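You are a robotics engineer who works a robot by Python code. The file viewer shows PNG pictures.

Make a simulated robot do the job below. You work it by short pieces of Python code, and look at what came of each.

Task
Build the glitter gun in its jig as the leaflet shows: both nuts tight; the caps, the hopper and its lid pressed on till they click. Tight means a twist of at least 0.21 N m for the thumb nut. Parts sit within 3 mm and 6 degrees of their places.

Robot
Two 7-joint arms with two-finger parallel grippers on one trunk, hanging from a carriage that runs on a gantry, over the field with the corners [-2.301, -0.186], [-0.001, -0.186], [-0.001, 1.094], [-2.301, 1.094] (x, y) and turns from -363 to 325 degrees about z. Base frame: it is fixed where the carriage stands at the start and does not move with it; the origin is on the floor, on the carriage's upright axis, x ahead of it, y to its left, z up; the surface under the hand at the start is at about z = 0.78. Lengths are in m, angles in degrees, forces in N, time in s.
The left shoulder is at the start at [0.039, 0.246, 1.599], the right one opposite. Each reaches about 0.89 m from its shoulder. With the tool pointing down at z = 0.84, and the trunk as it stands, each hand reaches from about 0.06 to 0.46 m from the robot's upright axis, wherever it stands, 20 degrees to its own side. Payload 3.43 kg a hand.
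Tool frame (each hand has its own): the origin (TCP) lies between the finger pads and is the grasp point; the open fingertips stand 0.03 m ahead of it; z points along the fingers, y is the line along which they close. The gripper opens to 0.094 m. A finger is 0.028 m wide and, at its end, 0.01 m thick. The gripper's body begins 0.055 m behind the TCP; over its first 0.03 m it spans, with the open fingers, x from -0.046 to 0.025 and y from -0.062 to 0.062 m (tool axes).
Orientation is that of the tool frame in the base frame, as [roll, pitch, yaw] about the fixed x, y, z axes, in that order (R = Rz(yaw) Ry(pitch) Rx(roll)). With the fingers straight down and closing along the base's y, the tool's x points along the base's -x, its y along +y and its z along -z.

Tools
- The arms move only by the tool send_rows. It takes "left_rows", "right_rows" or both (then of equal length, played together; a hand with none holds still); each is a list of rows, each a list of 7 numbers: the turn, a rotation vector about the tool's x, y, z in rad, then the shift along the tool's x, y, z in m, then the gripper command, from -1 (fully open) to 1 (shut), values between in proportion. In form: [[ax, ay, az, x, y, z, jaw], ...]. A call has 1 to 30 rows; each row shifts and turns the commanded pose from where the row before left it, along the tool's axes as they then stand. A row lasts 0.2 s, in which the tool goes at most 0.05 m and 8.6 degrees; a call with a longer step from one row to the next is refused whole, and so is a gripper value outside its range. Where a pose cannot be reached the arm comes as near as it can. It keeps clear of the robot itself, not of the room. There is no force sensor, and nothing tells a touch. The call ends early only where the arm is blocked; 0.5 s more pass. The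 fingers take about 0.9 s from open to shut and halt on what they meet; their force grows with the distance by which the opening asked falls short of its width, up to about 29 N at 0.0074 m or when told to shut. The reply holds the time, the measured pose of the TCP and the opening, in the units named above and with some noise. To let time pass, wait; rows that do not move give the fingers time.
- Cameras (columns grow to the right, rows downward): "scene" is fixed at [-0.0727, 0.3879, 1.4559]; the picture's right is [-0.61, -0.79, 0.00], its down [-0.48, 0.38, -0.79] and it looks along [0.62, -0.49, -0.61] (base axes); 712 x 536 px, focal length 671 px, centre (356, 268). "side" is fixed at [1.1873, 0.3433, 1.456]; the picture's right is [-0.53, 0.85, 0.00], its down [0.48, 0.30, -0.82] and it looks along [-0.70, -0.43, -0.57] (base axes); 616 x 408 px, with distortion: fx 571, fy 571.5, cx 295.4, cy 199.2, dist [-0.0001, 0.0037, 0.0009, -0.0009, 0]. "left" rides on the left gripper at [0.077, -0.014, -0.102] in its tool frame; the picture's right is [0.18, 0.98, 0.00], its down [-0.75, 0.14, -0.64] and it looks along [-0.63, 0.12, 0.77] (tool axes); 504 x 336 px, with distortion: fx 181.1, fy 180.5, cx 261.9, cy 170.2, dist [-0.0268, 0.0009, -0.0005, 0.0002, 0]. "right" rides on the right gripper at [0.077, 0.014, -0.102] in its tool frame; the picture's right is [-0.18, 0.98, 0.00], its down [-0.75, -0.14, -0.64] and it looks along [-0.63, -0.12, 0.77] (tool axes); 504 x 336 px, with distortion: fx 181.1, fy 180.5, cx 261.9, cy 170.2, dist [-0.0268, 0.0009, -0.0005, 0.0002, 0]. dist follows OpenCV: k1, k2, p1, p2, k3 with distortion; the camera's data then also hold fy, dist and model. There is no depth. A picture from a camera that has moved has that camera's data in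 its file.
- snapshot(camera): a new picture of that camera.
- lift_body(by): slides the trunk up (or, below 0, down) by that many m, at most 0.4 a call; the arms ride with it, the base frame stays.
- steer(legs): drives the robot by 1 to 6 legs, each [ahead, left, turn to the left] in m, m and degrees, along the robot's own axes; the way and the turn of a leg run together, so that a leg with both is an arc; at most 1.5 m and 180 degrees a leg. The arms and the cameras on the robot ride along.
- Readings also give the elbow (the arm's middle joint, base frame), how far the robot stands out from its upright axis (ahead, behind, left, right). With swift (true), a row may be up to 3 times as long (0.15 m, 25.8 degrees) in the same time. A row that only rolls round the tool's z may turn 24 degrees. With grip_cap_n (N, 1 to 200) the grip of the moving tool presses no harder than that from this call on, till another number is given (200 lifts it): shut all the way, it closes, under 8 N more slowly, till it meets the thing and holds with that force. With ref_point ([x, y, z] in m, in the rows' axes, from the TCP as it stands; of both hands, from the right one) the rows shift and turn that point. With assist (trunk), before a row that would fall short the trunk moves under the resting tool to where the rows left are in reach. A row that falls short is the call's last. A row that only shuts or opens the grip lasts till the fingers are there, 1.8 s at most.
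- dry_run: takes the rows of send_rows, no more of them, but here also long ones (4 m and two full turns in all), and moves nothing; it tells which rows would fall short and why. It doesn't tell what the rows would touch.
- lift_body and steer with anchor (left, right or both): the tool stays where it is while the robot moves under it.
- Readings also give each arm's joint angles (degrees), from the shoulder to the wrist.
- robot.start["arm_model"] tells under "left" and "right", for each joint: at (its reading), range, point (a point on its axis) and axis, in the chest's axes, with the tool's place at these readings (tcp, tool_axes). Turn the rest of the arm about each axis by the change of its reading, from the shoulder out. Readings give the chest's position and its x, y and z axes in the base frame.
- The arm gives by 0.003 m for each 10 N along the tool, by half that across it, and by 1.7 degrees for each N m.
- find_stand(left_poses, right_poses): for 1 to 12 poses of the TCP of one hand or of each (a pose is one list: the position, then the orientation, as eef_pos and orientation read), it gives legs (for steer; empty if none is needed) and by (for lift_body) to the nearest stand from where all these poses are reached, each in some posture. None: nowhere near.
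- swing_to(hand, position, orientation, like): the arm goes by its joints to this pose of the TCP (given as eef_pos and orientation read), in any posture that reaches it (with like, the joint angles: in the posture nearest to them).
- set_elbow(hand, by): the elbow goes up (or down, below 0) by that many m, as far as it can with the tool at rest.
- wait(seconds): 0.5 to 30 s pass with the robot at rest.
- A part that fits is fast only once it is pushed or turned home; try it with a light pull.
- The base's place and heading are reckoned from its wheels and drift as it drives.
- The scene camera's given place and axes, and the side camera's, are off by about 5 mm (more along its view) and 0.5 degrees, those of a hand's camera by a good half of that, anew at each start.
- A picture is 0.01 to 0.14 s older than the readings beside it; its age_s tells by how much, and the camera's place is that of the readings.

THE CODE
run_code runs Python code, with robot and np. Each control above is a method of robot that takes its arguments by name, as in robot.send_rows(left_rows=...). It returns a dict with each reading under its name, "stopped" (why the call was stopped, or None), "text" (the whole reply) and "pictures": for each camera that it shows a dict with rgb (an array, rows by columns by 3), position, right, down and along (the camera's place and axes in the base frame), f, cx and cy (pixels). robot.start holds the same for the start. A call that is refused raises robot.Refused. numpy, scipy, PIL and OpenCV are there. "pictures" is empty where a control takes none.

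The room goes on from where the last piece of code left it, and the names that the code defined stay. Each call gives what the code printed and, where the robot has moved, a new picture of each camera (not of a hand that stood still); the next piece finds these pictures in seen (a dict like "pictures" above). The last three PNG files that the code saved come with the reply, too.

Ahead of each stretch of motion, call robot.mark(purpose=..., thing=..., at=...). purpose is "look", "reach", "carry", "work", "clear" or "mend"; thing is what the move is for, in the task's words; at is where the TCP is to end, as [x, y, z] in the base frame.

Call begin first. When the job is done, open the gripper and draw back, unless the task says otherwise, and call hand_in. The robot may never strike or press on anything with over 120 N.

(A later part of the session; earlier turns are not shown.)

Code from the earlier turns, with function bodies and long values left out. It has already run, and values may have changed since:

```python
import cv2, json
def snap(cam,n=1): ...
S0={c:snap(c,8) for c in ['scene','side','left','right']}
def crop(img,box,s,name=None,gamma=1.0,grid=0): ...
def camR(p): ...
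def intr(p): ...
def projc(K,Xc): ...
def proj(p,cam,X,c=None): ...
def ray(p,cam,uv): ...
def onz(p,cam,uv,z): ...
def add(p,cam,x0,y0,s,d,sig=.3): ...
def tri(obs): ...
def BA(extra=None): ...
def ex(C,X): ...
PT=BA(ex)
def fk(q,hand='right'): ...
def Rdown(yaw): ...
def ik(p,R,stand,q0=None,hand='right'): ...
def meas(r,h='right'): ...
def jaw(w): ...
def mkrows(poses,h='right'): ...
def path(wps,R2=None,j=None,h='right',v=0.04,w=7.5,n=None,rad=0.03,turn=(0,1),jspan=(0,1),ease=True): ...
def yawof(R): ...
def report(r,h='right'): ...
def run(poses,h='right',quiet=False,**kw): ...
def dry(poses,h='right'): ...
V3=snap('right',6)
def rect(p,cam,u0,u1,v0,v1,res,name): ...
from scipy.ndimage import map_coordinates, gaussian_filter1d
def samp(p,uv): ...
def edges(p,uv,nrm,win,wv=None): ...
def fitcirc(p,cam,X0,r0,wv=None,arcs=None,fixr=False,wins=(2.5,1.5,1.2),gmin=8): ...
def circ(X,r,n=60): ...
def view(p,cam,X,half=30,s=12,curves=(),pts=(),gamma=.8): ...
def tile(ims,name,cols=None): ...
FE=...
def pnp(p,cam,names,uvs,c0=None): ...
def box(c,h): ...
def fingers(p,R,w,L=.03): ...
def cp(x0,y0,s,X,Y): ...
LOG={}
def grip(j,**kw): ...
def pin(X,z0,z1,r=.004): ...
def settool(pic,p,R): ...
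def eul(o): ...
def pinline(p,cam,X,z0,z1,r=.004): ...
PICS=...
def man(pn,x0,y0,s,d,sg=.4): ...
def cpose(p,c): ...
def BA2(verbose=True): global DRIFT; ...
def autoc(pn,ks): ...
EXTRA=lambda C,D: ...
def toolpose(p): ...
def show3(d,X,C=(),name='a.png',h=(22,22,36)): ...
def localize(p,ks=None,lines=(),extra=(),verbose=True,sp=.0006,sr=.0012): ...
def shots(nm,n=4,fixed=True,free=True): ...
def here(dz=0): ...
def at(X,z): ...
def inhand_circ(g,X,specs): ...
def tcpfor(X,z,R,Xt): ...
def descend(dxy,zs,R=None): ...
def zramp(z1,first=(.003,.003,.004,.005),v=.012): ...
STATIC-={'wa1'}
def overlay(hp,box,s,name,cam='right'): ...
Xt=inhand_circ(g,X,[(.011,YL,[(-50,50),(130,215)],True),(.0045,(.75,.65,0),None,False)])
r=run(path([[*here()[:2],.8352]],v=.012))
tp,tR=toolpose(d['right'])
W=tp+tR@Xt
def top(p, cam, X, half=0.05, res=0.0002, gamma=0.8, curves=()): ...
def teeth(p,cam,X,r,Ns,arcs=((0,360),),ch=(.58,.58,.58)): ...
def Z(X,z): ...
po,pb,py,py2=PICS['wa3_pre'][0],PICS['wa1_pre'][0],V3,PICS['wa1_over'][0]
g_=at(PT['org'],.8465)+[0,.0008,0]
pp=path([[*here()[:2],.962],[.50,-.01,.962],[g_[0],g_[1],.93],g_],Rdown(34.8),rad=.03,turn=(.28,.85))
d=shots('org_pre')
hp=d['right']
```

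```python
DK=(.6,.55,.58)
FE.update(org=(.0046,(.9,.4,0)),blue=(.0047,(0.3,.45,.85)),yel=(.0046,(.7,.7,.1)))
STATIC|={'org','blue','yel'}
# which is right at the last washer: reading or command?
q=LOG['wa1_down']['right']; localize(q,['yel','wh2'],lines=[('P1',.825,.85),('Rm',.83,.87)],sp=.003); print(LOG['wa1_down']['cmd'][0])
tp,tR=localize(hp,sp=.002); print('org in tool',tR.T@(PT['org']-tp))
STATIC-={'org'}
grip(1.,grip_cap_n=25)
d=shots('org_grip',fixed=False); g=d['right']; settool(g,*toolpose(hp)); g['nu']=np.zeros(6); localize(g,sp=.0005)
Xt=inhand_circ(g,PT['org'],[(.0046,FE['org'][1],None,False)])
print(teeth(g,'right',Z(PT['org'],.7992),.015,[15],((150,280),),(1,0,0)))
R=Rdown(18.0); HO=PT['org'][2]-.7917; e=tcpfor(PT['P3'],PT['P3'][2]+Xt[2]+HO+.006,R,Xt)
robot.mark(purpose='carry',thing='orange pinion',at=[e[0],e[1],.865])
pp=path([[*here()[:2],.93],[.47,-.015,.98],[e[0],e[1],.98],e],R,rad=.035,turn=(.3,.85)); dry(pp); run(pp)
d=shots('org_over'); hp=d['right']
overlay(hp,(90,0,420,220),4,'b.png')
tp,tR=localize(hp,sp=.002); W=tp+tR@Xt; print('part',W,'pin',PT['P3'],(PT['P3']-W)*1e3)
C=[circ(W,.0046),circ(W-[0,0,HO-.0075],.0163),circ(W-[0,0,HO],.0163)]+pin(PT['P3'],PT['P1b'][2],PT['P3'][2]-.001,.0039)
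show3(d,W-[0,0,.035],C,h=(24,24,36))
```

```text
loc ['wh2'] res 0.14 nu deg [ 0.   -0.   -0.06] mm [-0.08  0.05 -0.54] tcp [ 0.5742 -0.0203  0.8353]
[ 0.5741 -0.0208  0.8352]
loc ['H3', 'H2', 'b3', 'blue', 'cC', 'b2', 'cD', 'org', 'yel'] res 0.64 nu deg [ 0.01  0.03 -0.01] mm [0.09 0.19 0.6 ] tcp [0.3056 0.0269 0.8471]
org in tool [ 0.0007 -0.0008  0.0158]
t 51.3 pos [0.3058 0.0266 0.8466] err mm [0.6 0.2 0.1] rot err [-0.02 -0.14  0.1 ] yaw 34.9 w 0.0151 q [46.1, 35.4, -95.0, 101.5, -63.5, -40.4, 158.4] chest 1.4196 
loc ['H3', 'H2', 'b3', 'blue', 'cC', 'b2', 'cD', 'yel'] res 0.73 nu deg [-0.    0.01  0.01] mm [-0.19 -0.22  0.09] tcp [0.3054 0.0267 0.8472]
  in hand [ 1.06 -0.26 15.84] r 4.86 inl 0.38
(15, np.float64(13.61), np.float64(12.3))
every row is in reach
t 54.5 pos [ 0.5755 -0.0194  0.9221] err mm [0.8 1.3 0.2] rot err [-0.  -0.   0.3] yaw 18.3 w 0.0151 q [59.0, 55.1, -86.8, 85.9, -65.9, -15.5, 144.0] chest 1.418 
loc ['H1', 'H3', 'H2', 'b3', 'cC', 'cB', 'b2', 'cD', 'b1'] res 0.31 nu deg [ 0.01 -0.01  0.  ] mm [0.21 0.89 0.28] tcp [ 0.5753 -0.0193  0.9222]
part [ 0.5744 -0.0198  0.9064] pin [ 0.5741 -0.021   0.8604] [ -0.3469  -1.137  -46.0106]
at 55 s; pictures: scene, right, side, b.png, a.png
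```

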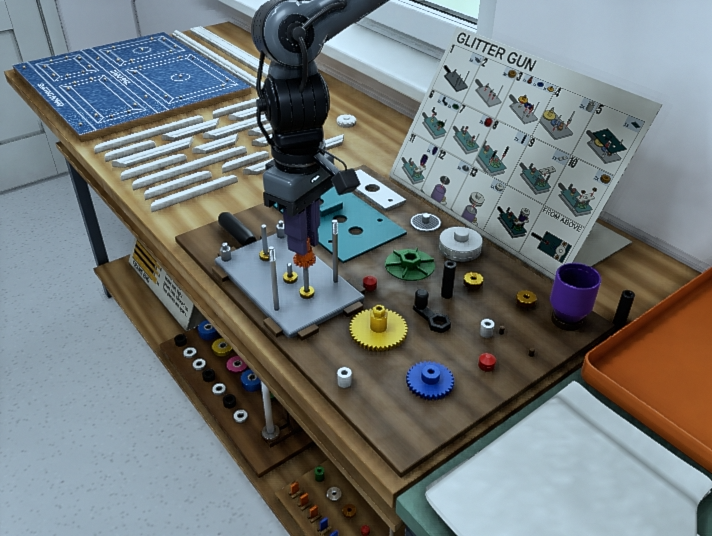

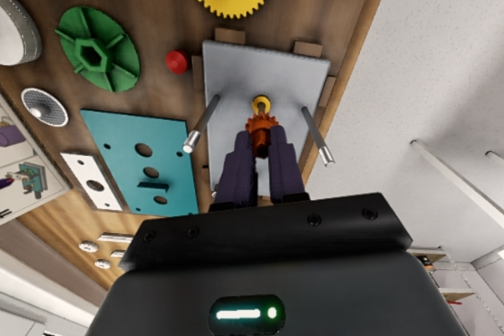

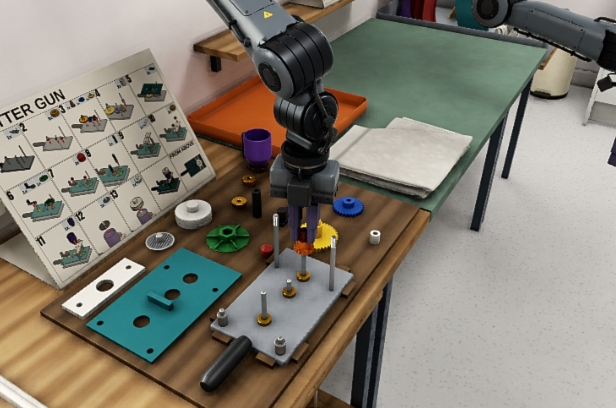

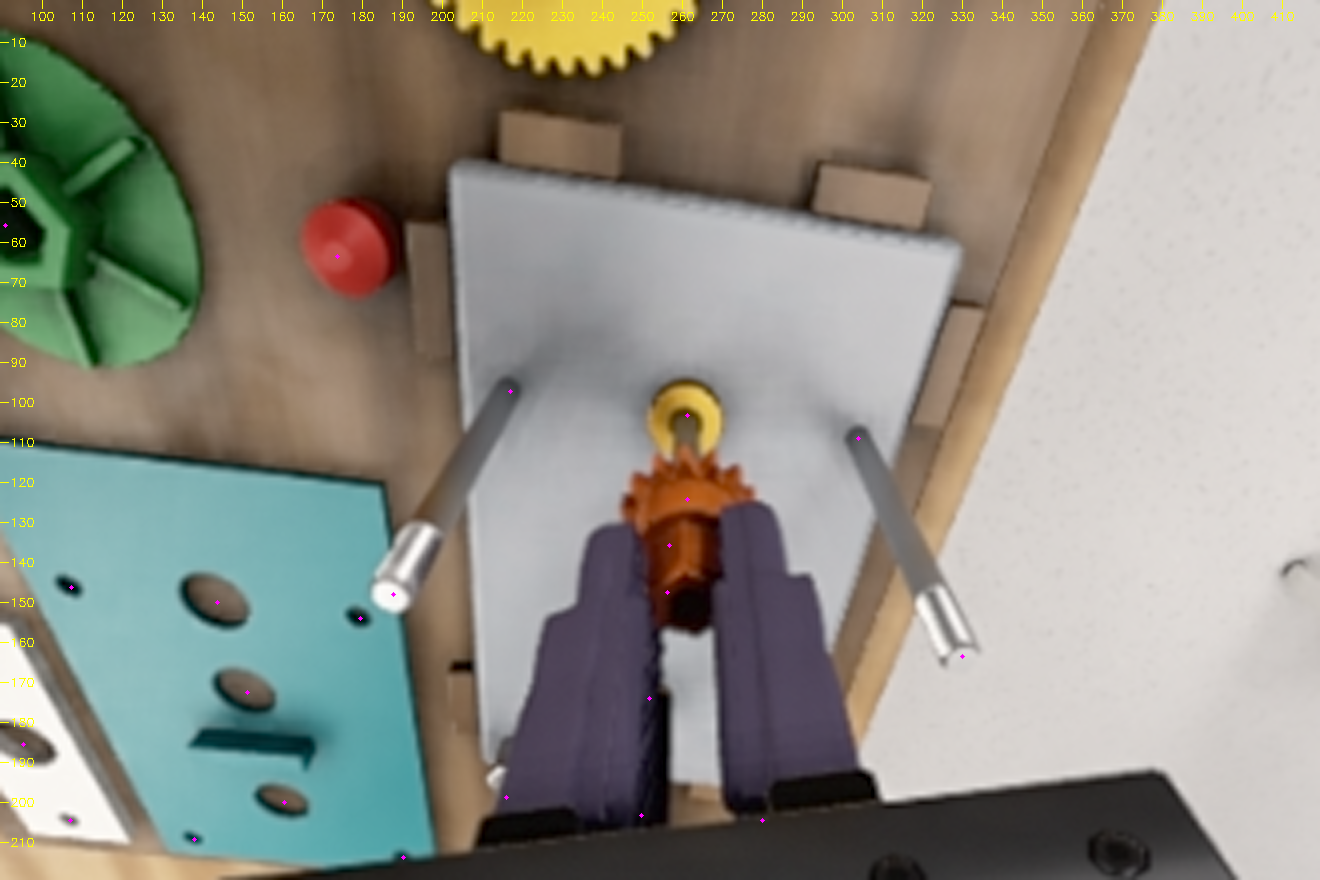

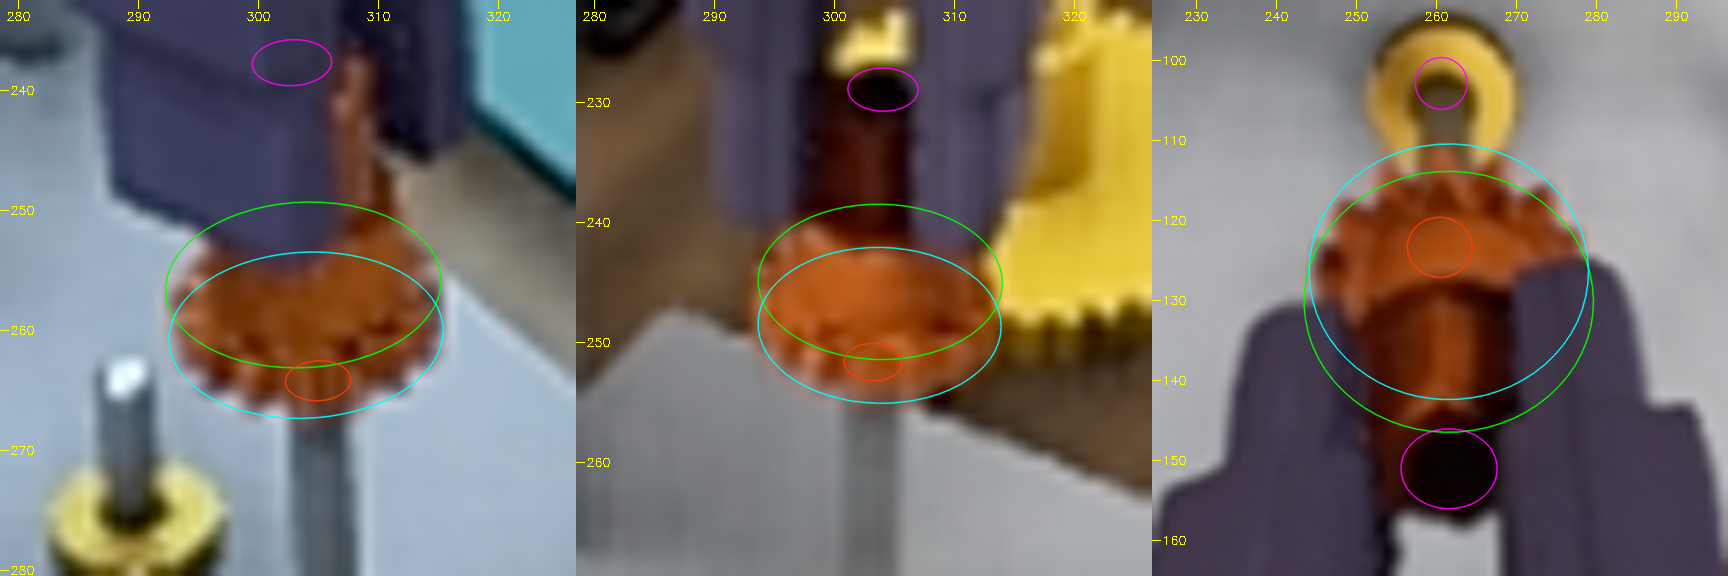

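```python
r=run(descend((-.0003,-.001),zramp(.905)))
assert abs(r['right_eef_pos'][2]-.905)<.003
r=run(path([[*here()[:2],.8657]],v=.015))
d=shots('org_down'); tp,tR=localize(d['right'],sp=.002); W=tp+tR@Xt; print(W)
C=[circ(W,.0046),circ(W-[0,0,HO-.0075],.0163),circ(W-[0,0,HO],.0163)]
show3(d,W-[0,0,.025],C,h=(24,24,36))
```

```text
t 55.8 pos [ 0.5728 -0.0212  0.9055] err mm [-1.6  0.5  0.5] rot err [-0.1  -0.03  0.2 ] yaw 18.2 w 0.0151 q [57.6, 54.1, -87.2, 83.7, -63.9, -15.8, 142.7] chest 1.418 
t 57.1 pos [ 0.5735 -0.0215  0.8677] err mm [-0.9  0.2  2. ] rot err [-0.13  0.06  0.3 ] yaw 18.3 w 0.0151 q [54.3, 50.9, -88.0, 77.6, -59.2, -15.6, 139.1] chest 1.4181 
loc ['H3', 'H2', 'b3', 'cC', 'cB', 'b2', 'b1'] res 0.36 nu deg [ 0.02 -0.02  0.01] mm [0.11 0.61 0.83] tcp [ 0.5745 -0.0208  0.867 ]
[ 0.5736 -0.0214  0.8512]
at 57 s; pictures: scene, right, side, a.png
```

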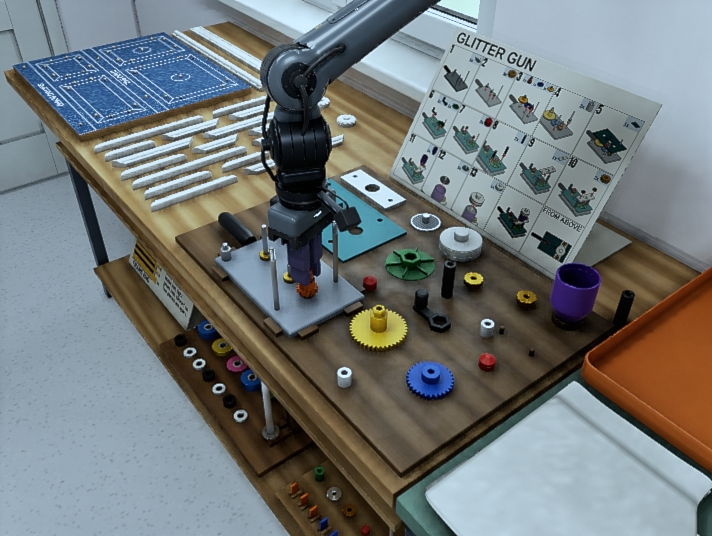

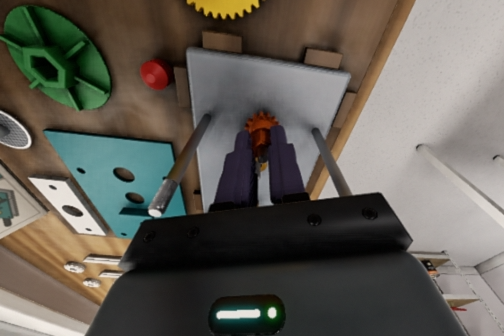

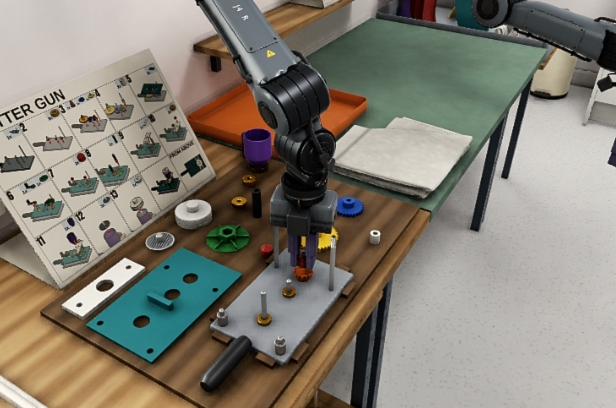

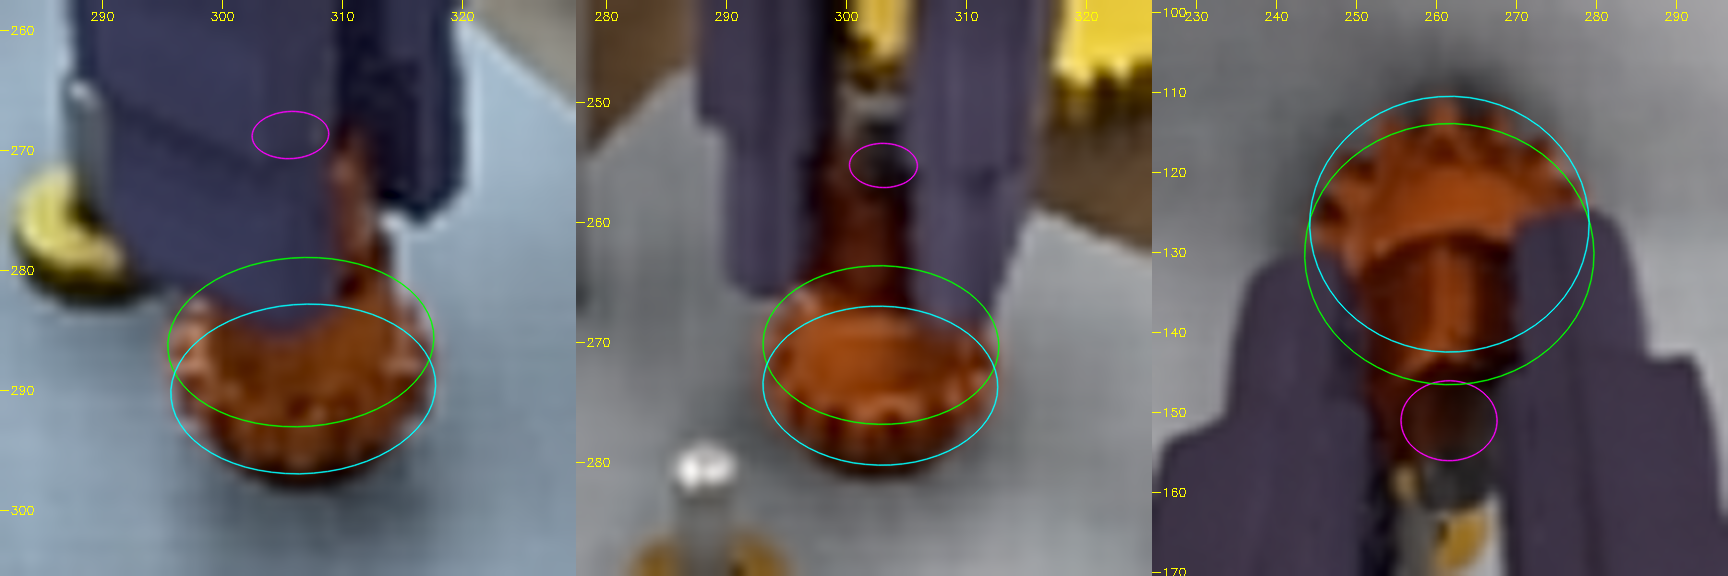

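```python
robot.mark(purpose='clear',thing='orange pinion',at=[*here(.09)])
grip(jaw(.034))
g_=at(PT['blue'],.8315)
robot.mark(purpose='reach',thing='blue gear',at=list(g_))
pp=path([[*here()[:2],.96],[.49,-.035,.96],[g_[0],g_[1],.91],g_],Rdown(37),j=jaw(.036),rad=.03,turn=(.3,.85)); dry(pp); run(pp)
d=shots('blue_pre'); hp=d['right']
tp,tR=localize(hp,sp=.002); print('blue in tool',tR.T@(PT['blue']-tp))
overlay(hp,(60,0,400,220),4,'b.png')
OZ=.8104+.0075
for cam in['scene','side']:
    print(cam,teeth(d[cam],cam,Z(PT['P3'],OZ),.015,[15],((20,260),) if cam=='scene' else ((-80,140),),(1,0,0)))
tile([view(d[c],c,Z(PT['P3'],.83),24,12,[circ(Z(PT['P3'],.8501),.0046),circ(Z(PT['P3'],OZ),.0163)]) for c in['scene','side']],'a.png')
```

```text
t 58.0 pos [ 0.5725 -0.0223  0.8656] err mm [-1.9 -0.6 -0.1] rot err [ 0.03 -0.1   0.  ] yaw 18.0 w 0.0342 q [54.1, 50.9, -87.9, 77.6, -59.1, -15.7, 139.4] chest 1.418 
every row is in reach
t 60.9 pos [ 0.3394 -0.0559  0.8329] err mm [-2.2  1.   1.4] rot err [-0.08 -0.06  0.1 ] yaw 37.1 w 0.0352 q [42.9, 49.6, -97.8, 107.0, -51.3, -40.0, 143.4] chest 1.4185 
loc ['H3', 'H2', 'b3', 'blue', 'cC', 'b2', 'wh1'] res 0.70 nu deg [-0.    0.01  0.05] mm [-0.24  0.05 -0.59] tcp [ 0.3411 -0.0563  0.8313]
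blue in tool [-0.0006 -0.0007  0.0194]
scene (15, np.float64(1.28), np.float64(5.6))
side (15, np.float64(23.91), np.float64(2.3))
at 61 s; pictures: scene, right, side, b.png, a.png
```

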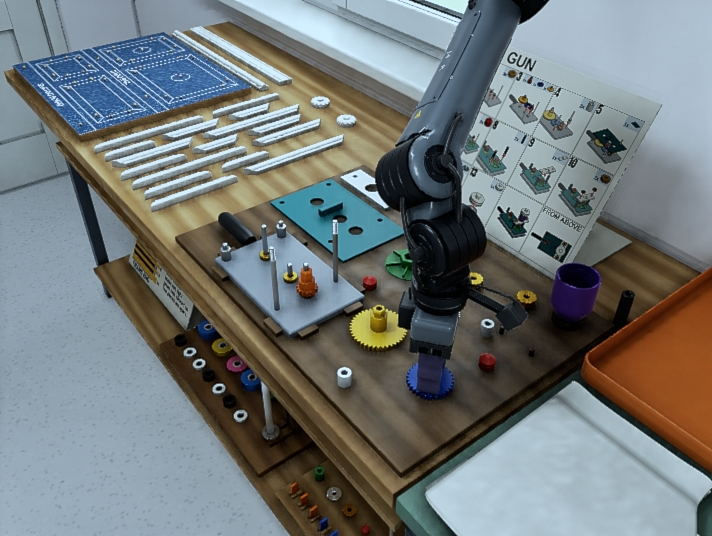

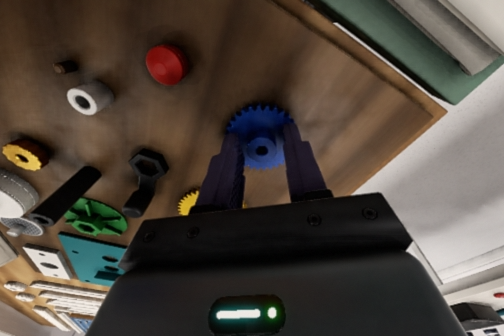

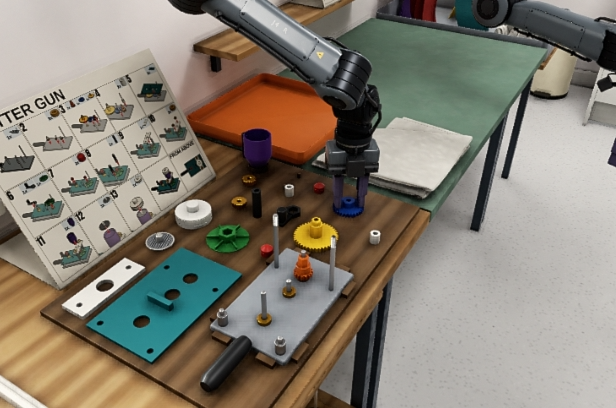

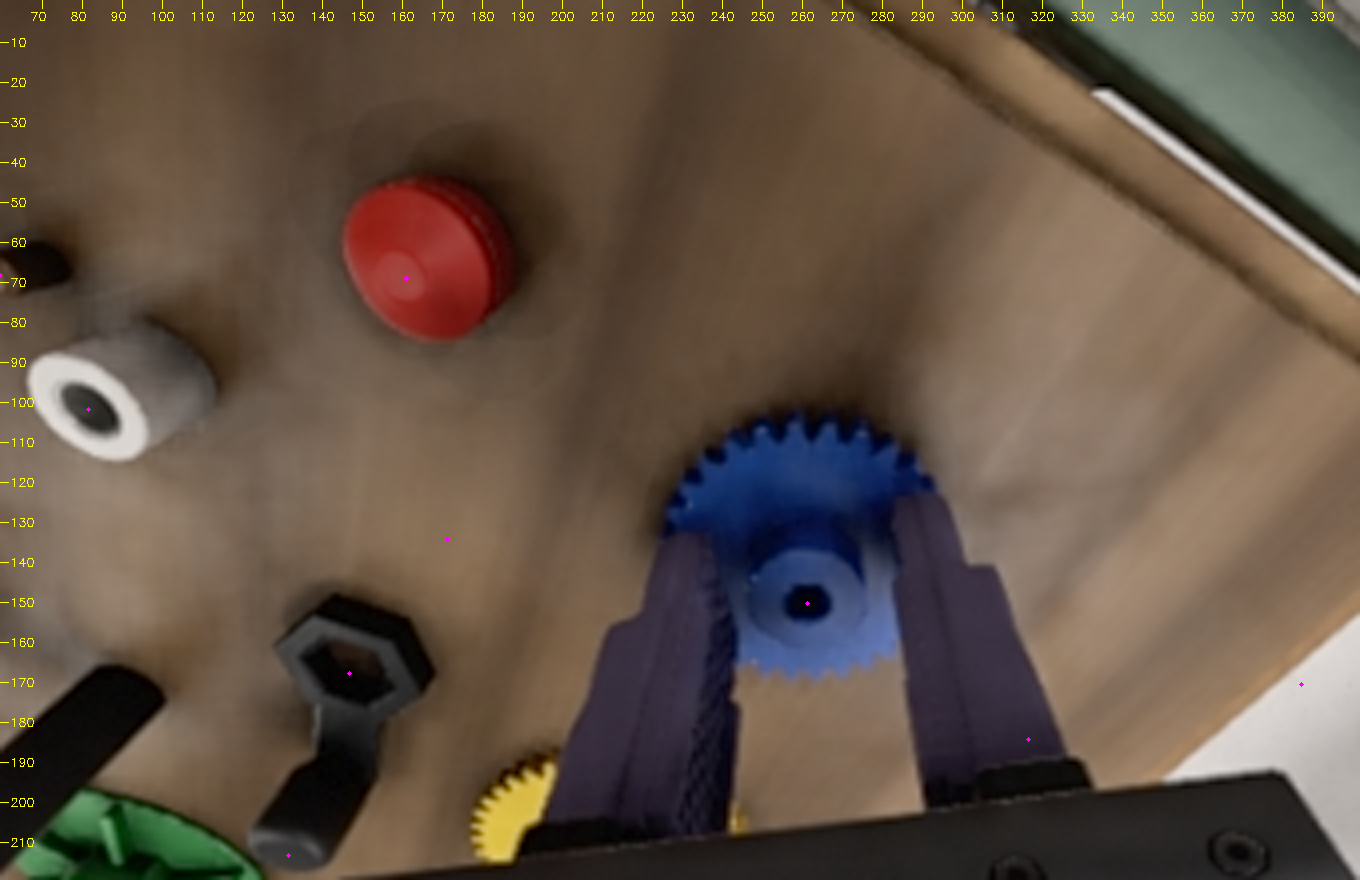

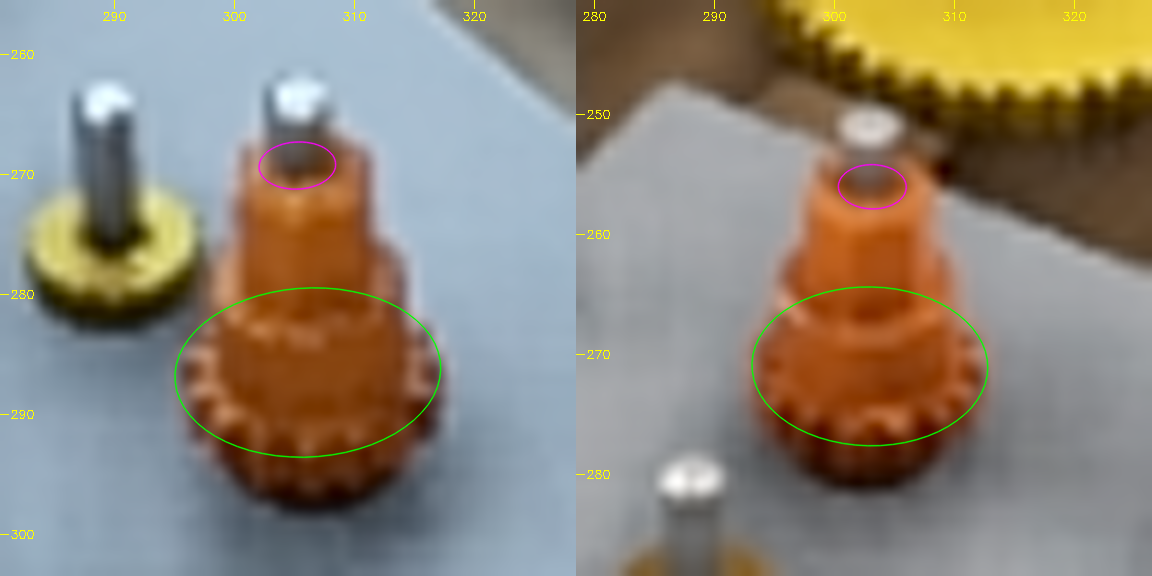

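```python
STATIC-={'blue'}
grip(1.,grip_cap_n=25)
d=shots('blue_grip',fixed=False); g=d['right']; settool(g,*toolpose(hp)); g['nu']=np.zeros(6); localize(g,sp=.0005)
Xt=inhand_circ(g,PT['blue'],[(.0047,FE['blue'][1],None,False)])
print(teeth(g,'right',Z(PT['blue'],.7992),.0298,[30],((165,270),),(0,0,1)),teeth(g,'right',Z(PT['blue'],.7992),.0298,[30],((5,70),),(-1,0,.5)))
R=Rdown(0); HB=PT['blue'][2]-.7917; e=tcpfor(PT['P2'],PT['P2'][2]+Xt[2]+HB+.006,R,Xt)
robot.mark(purpose='carry',thing='blue gear',at=[e[0],e[1],.85])
pp=path([[*here()[:2],.91],[.49,-.03,.967],[e[0],e[1],.967],e],R,rad=.03,turn=(.3,.8)); dry(pp); run(pp)
d=shots('blue_over'); hp=d['right']
tp,tR=localize(hp,sp=.002,lines=[('Rm',.812,.85),('Rp',.812,.86)]); W=tp+tR@Xt; print('part',W,'pin',PT['P2'],(PT['P2']-W)*1e3)
overlay(hp,(90,0,420,220),4,'b.png')
C=[circ(W,.0047),circ(W-[0,0,HB-.0075],.031),circ(W-[0,0,HB],.031),circ(W,.0115)]
show3(d,W-[0,0,.015],C,h=(29,29,48))
print('blue',teeth(hp,'right',W-[0,0,HB-.0075],.0298,[30],((125,235),),(0,0,1)),'org',teeth(hp,'right',Z(PT['P3'],OZ),.015,[15],((70,290),),(1,0,-.5)))
```

```text
t 61.9 pos [ 0.3414 -0.0568  0.8326] err mm [-0.2  0.1  1.1] rot err [-0.08 -0.06  0.1 ] yaw 37.1 w 0.0226 q [42.9, 49.7, -97.8, 107.0, -51.3, -40.0, 143.3] chest 1.4185 
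loc ['H3', 'H2', 'b3', 'cC', 'b2', 'wh1'] res 0.65 nu deg [-0.01  0.04  0.  ] mm [ 0.49 -0.01  0.4 ] tcp [ 0.3416 -0.0564  0.8317]
  in hand [-0.55 -0.01 19.75] r 4.92 inl 0.92
(30, np.float64(6.2), np.float64(14.6)) (30, np.float64(7.24), np.float64(6.0))
every row is in reach
t 65.4 pos [ 0.6173 -0.0214  0.8783] err mm [-0.9 -0.2 -0.1] rot err [0.1 0.  0.1] yaw 0.1 w 0.0226 q [56.1, 49.4, -86.1, 69.1, -61.1, -12.1, 151.1] chest 1.4205 
loc ['H3', 'H2', 'b3', 'cC', 'b2', 'cD'] res 0.30 nu deg [-0.01 -0.01  0.07] mm [-0.63 -0.05  0.26] tcp [ 0.6176 -0.0211  0.8786]
part [ 0.6181 -0.0211  0.8589] pin [ 0.619  -0.021   0.8324] [  0.9274   0.1295 -26.4459]
blue (30, np.float64(5.83), np.float64(13.1)) org (15, np.float64(0.67), np.float64(16.2))
at 65 s; pictures: scene, right, side, b.png, a.png
```

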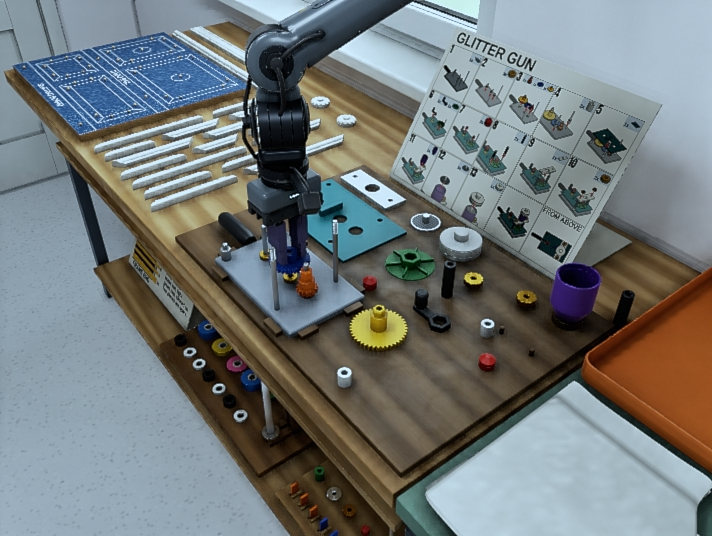

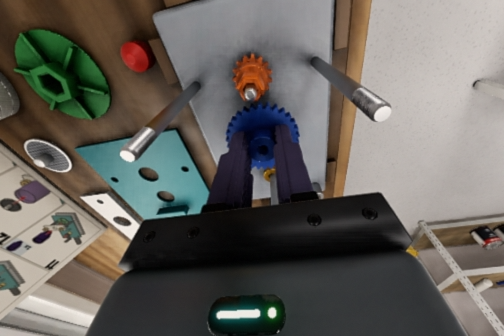

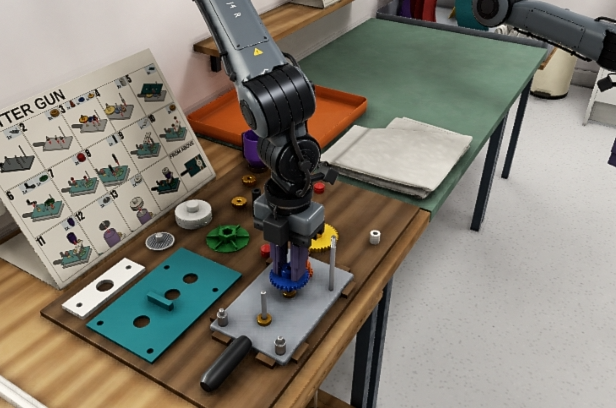

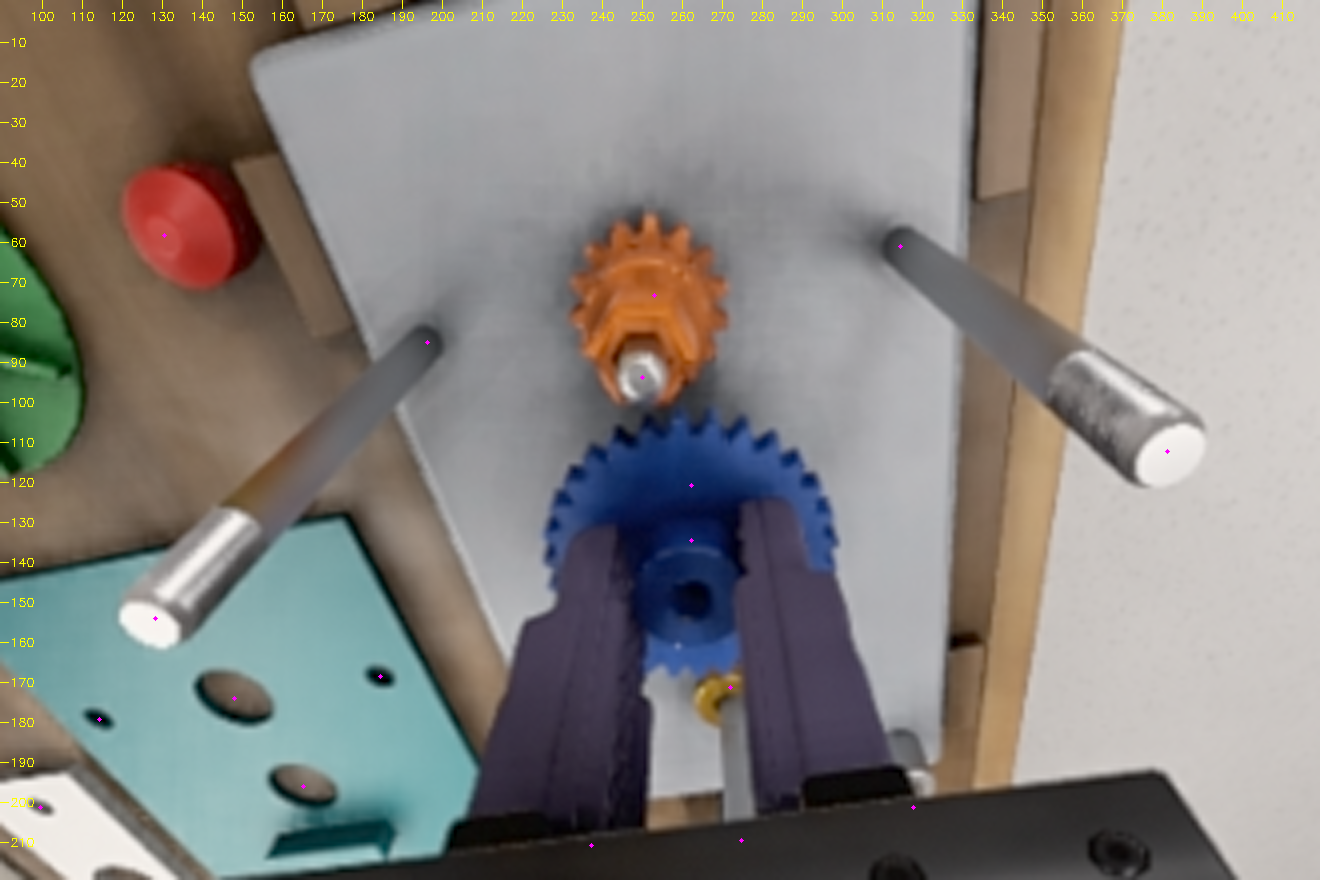

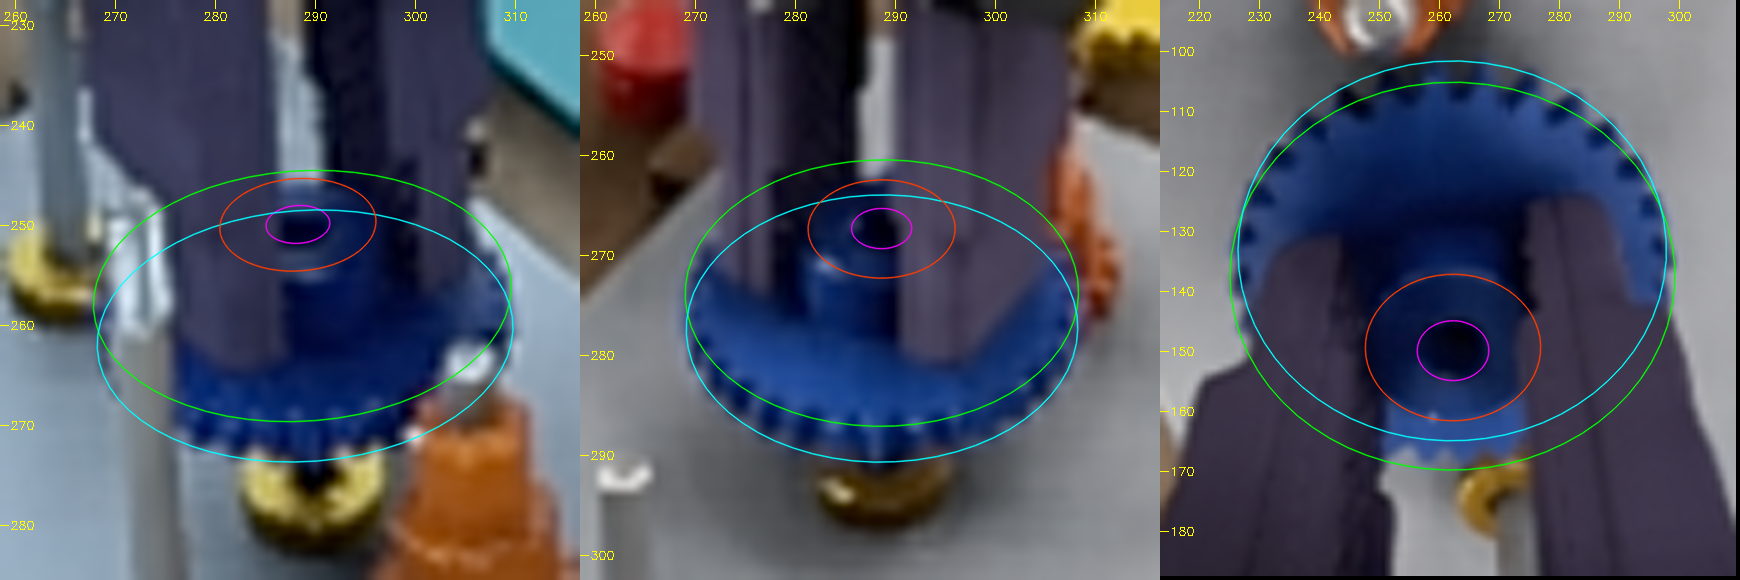

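```python
r=run(descend((.0008,.0001),zramp(.8503,v=.006)))
d=shots('blue_down'); tp,tR=localize(d['right'],sp=.002,lines=[('Rm',.812,.85),('Rp',.812,.86)]); W=tp+tR@Xt; print(W)
C=[circ(W,.0047),circ(W-[0,0,HB-.0075],.031),circ(W-[0,0,HB],.031)]
show3(d,W-[0,0,.012],C,h=(29,29,58))
```

```text
t 67.0 pos [ 0.6186 -0.0213  0.8517] err mm [-0.4 -0.2  1.4] rot err [0.1 0.  0. ] yaw 0.0 w 0.0227 q [54.1, 46.4, -86.6, 63.5, -58.3, -11.2, 148.4] chest 1.4205 
loc ['H3', 'H2', 'b3', 'b2', 'cD'] res 0.30 nu deg [-0.02 -0.01  0.14] mm [-0.19  0.06  1.59] tcp [ 0.6189 -0.0209  0.8522]
[ 0.6195 -0.0209  0.8325]
at 67 s; pictures: scene, right, side, a.png
```

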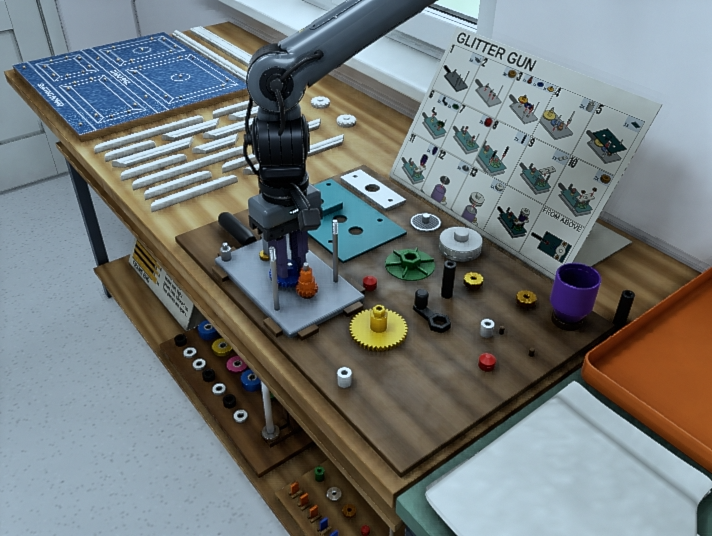

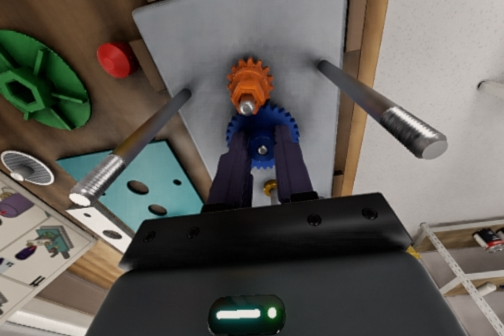

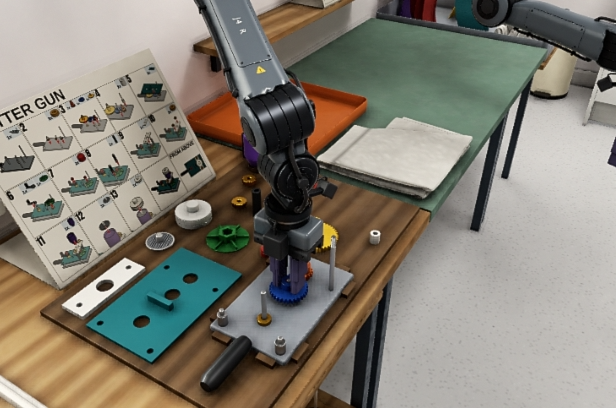

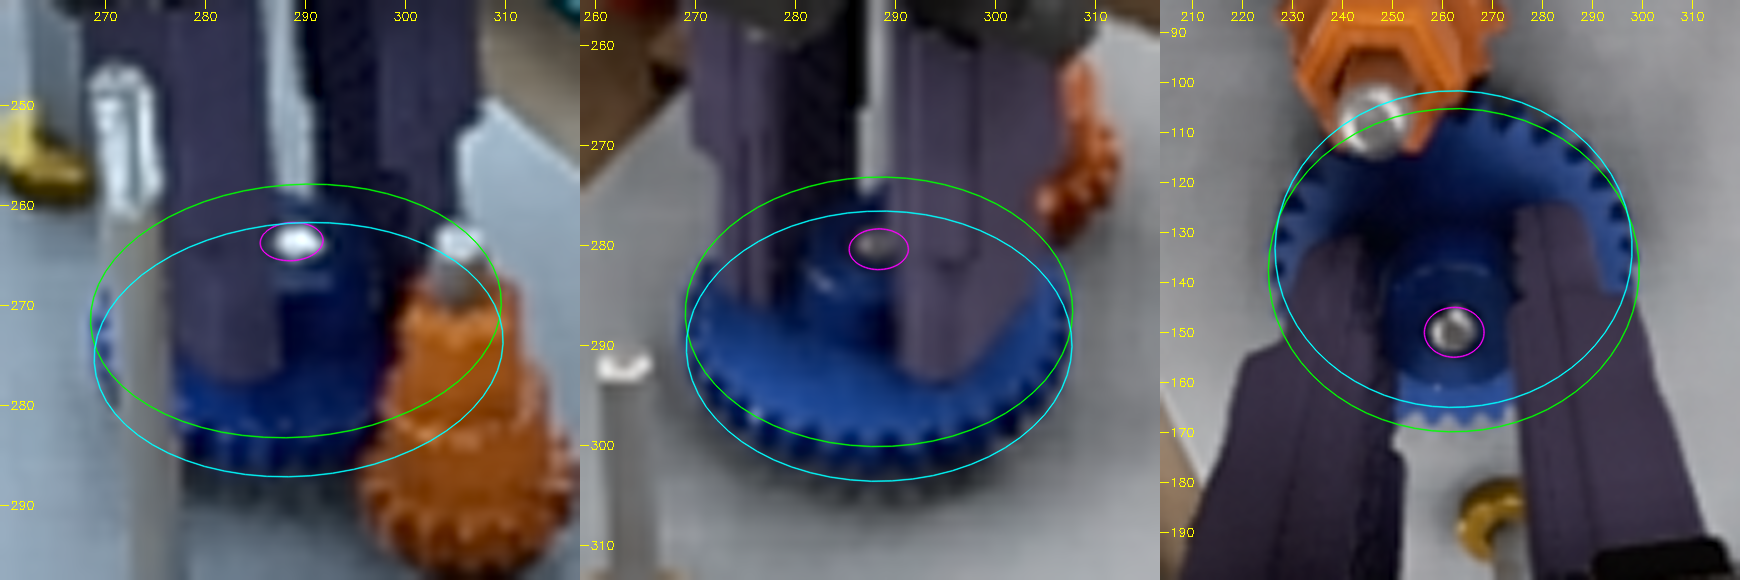

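```python
BZ=.7908; WT=.8112
robot.mark(purpose='clear',thing='blue gear',at=[*here(.11)])
grip(jaw(.035))
g_=at(PT['yel'],.837)
robot.mark(purpose='reach',thing='yellow gear',at=list(g_))
pp=path([[*here()[:2],.962],[.53,-.04,.962],[g_[0],g_[1],.93],g_],Rdown(45.6),rad=.03,turn=(.3,.8)); dry(pp); run(pp)
d=shots('yel_pre'); hp=d['right']
tp,tR=localize(hp,sp=.002); print('yel in tool',tR.T@(PT['yel']-tp))
overlay(hp,(60,0,400,220),4,'b.png')
OZ=WT+.0084
tile([view(d[c],c,Z(PT['P2'],.82),36,10,[circ(Z(PT['P2'],OZ),.031),circ(Z(PT['P3'],OZ),.0163)]) for c in['scene','side']],'a.png')
print(teeth(d['side'],'side',Z(PT['P2'],OZ),.0298,[30],((-90,110),),(0,0,1)))
```

```text
t 67.8 pos [ 0.6186 -0.021   0.8509] err mm [-0.4  0.1  0.6] rot err [0.1 0.  0. ] yaw 0.0 w 0.035 q [54.0, 46.3, -86.6, 63.2, -58.1, -11.2, 148.3] chest 1.4204 
every row is in reach
t 71.4 pos [ 0.458  -0.0632  0.8374] err mm [0.6 0.9 0.4] rot err [ 0.   -0.28 -0.  ] yaw 45.6 w 0.035 q [47.0, 55.8, -93.9, 97.0, -50.9, -27.3, 122.2] chest 1.4183 
loc ['H3', 'H2', 'cA', 'cC', 'wh2', 'cB', 'cD'] res 0.41 nu deg [ 0.01  0.01 -0.07] mm [-0.43  0.23  0.02] tcp [ 0.4573 -0.0634  0.8371]
yel in tool [ 0.     -0.0005  0.0024]
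(30, np.float64(5.51), np.float64(9.7))
at 71 s; pictures: scene, right, side, b.png, a.png
```

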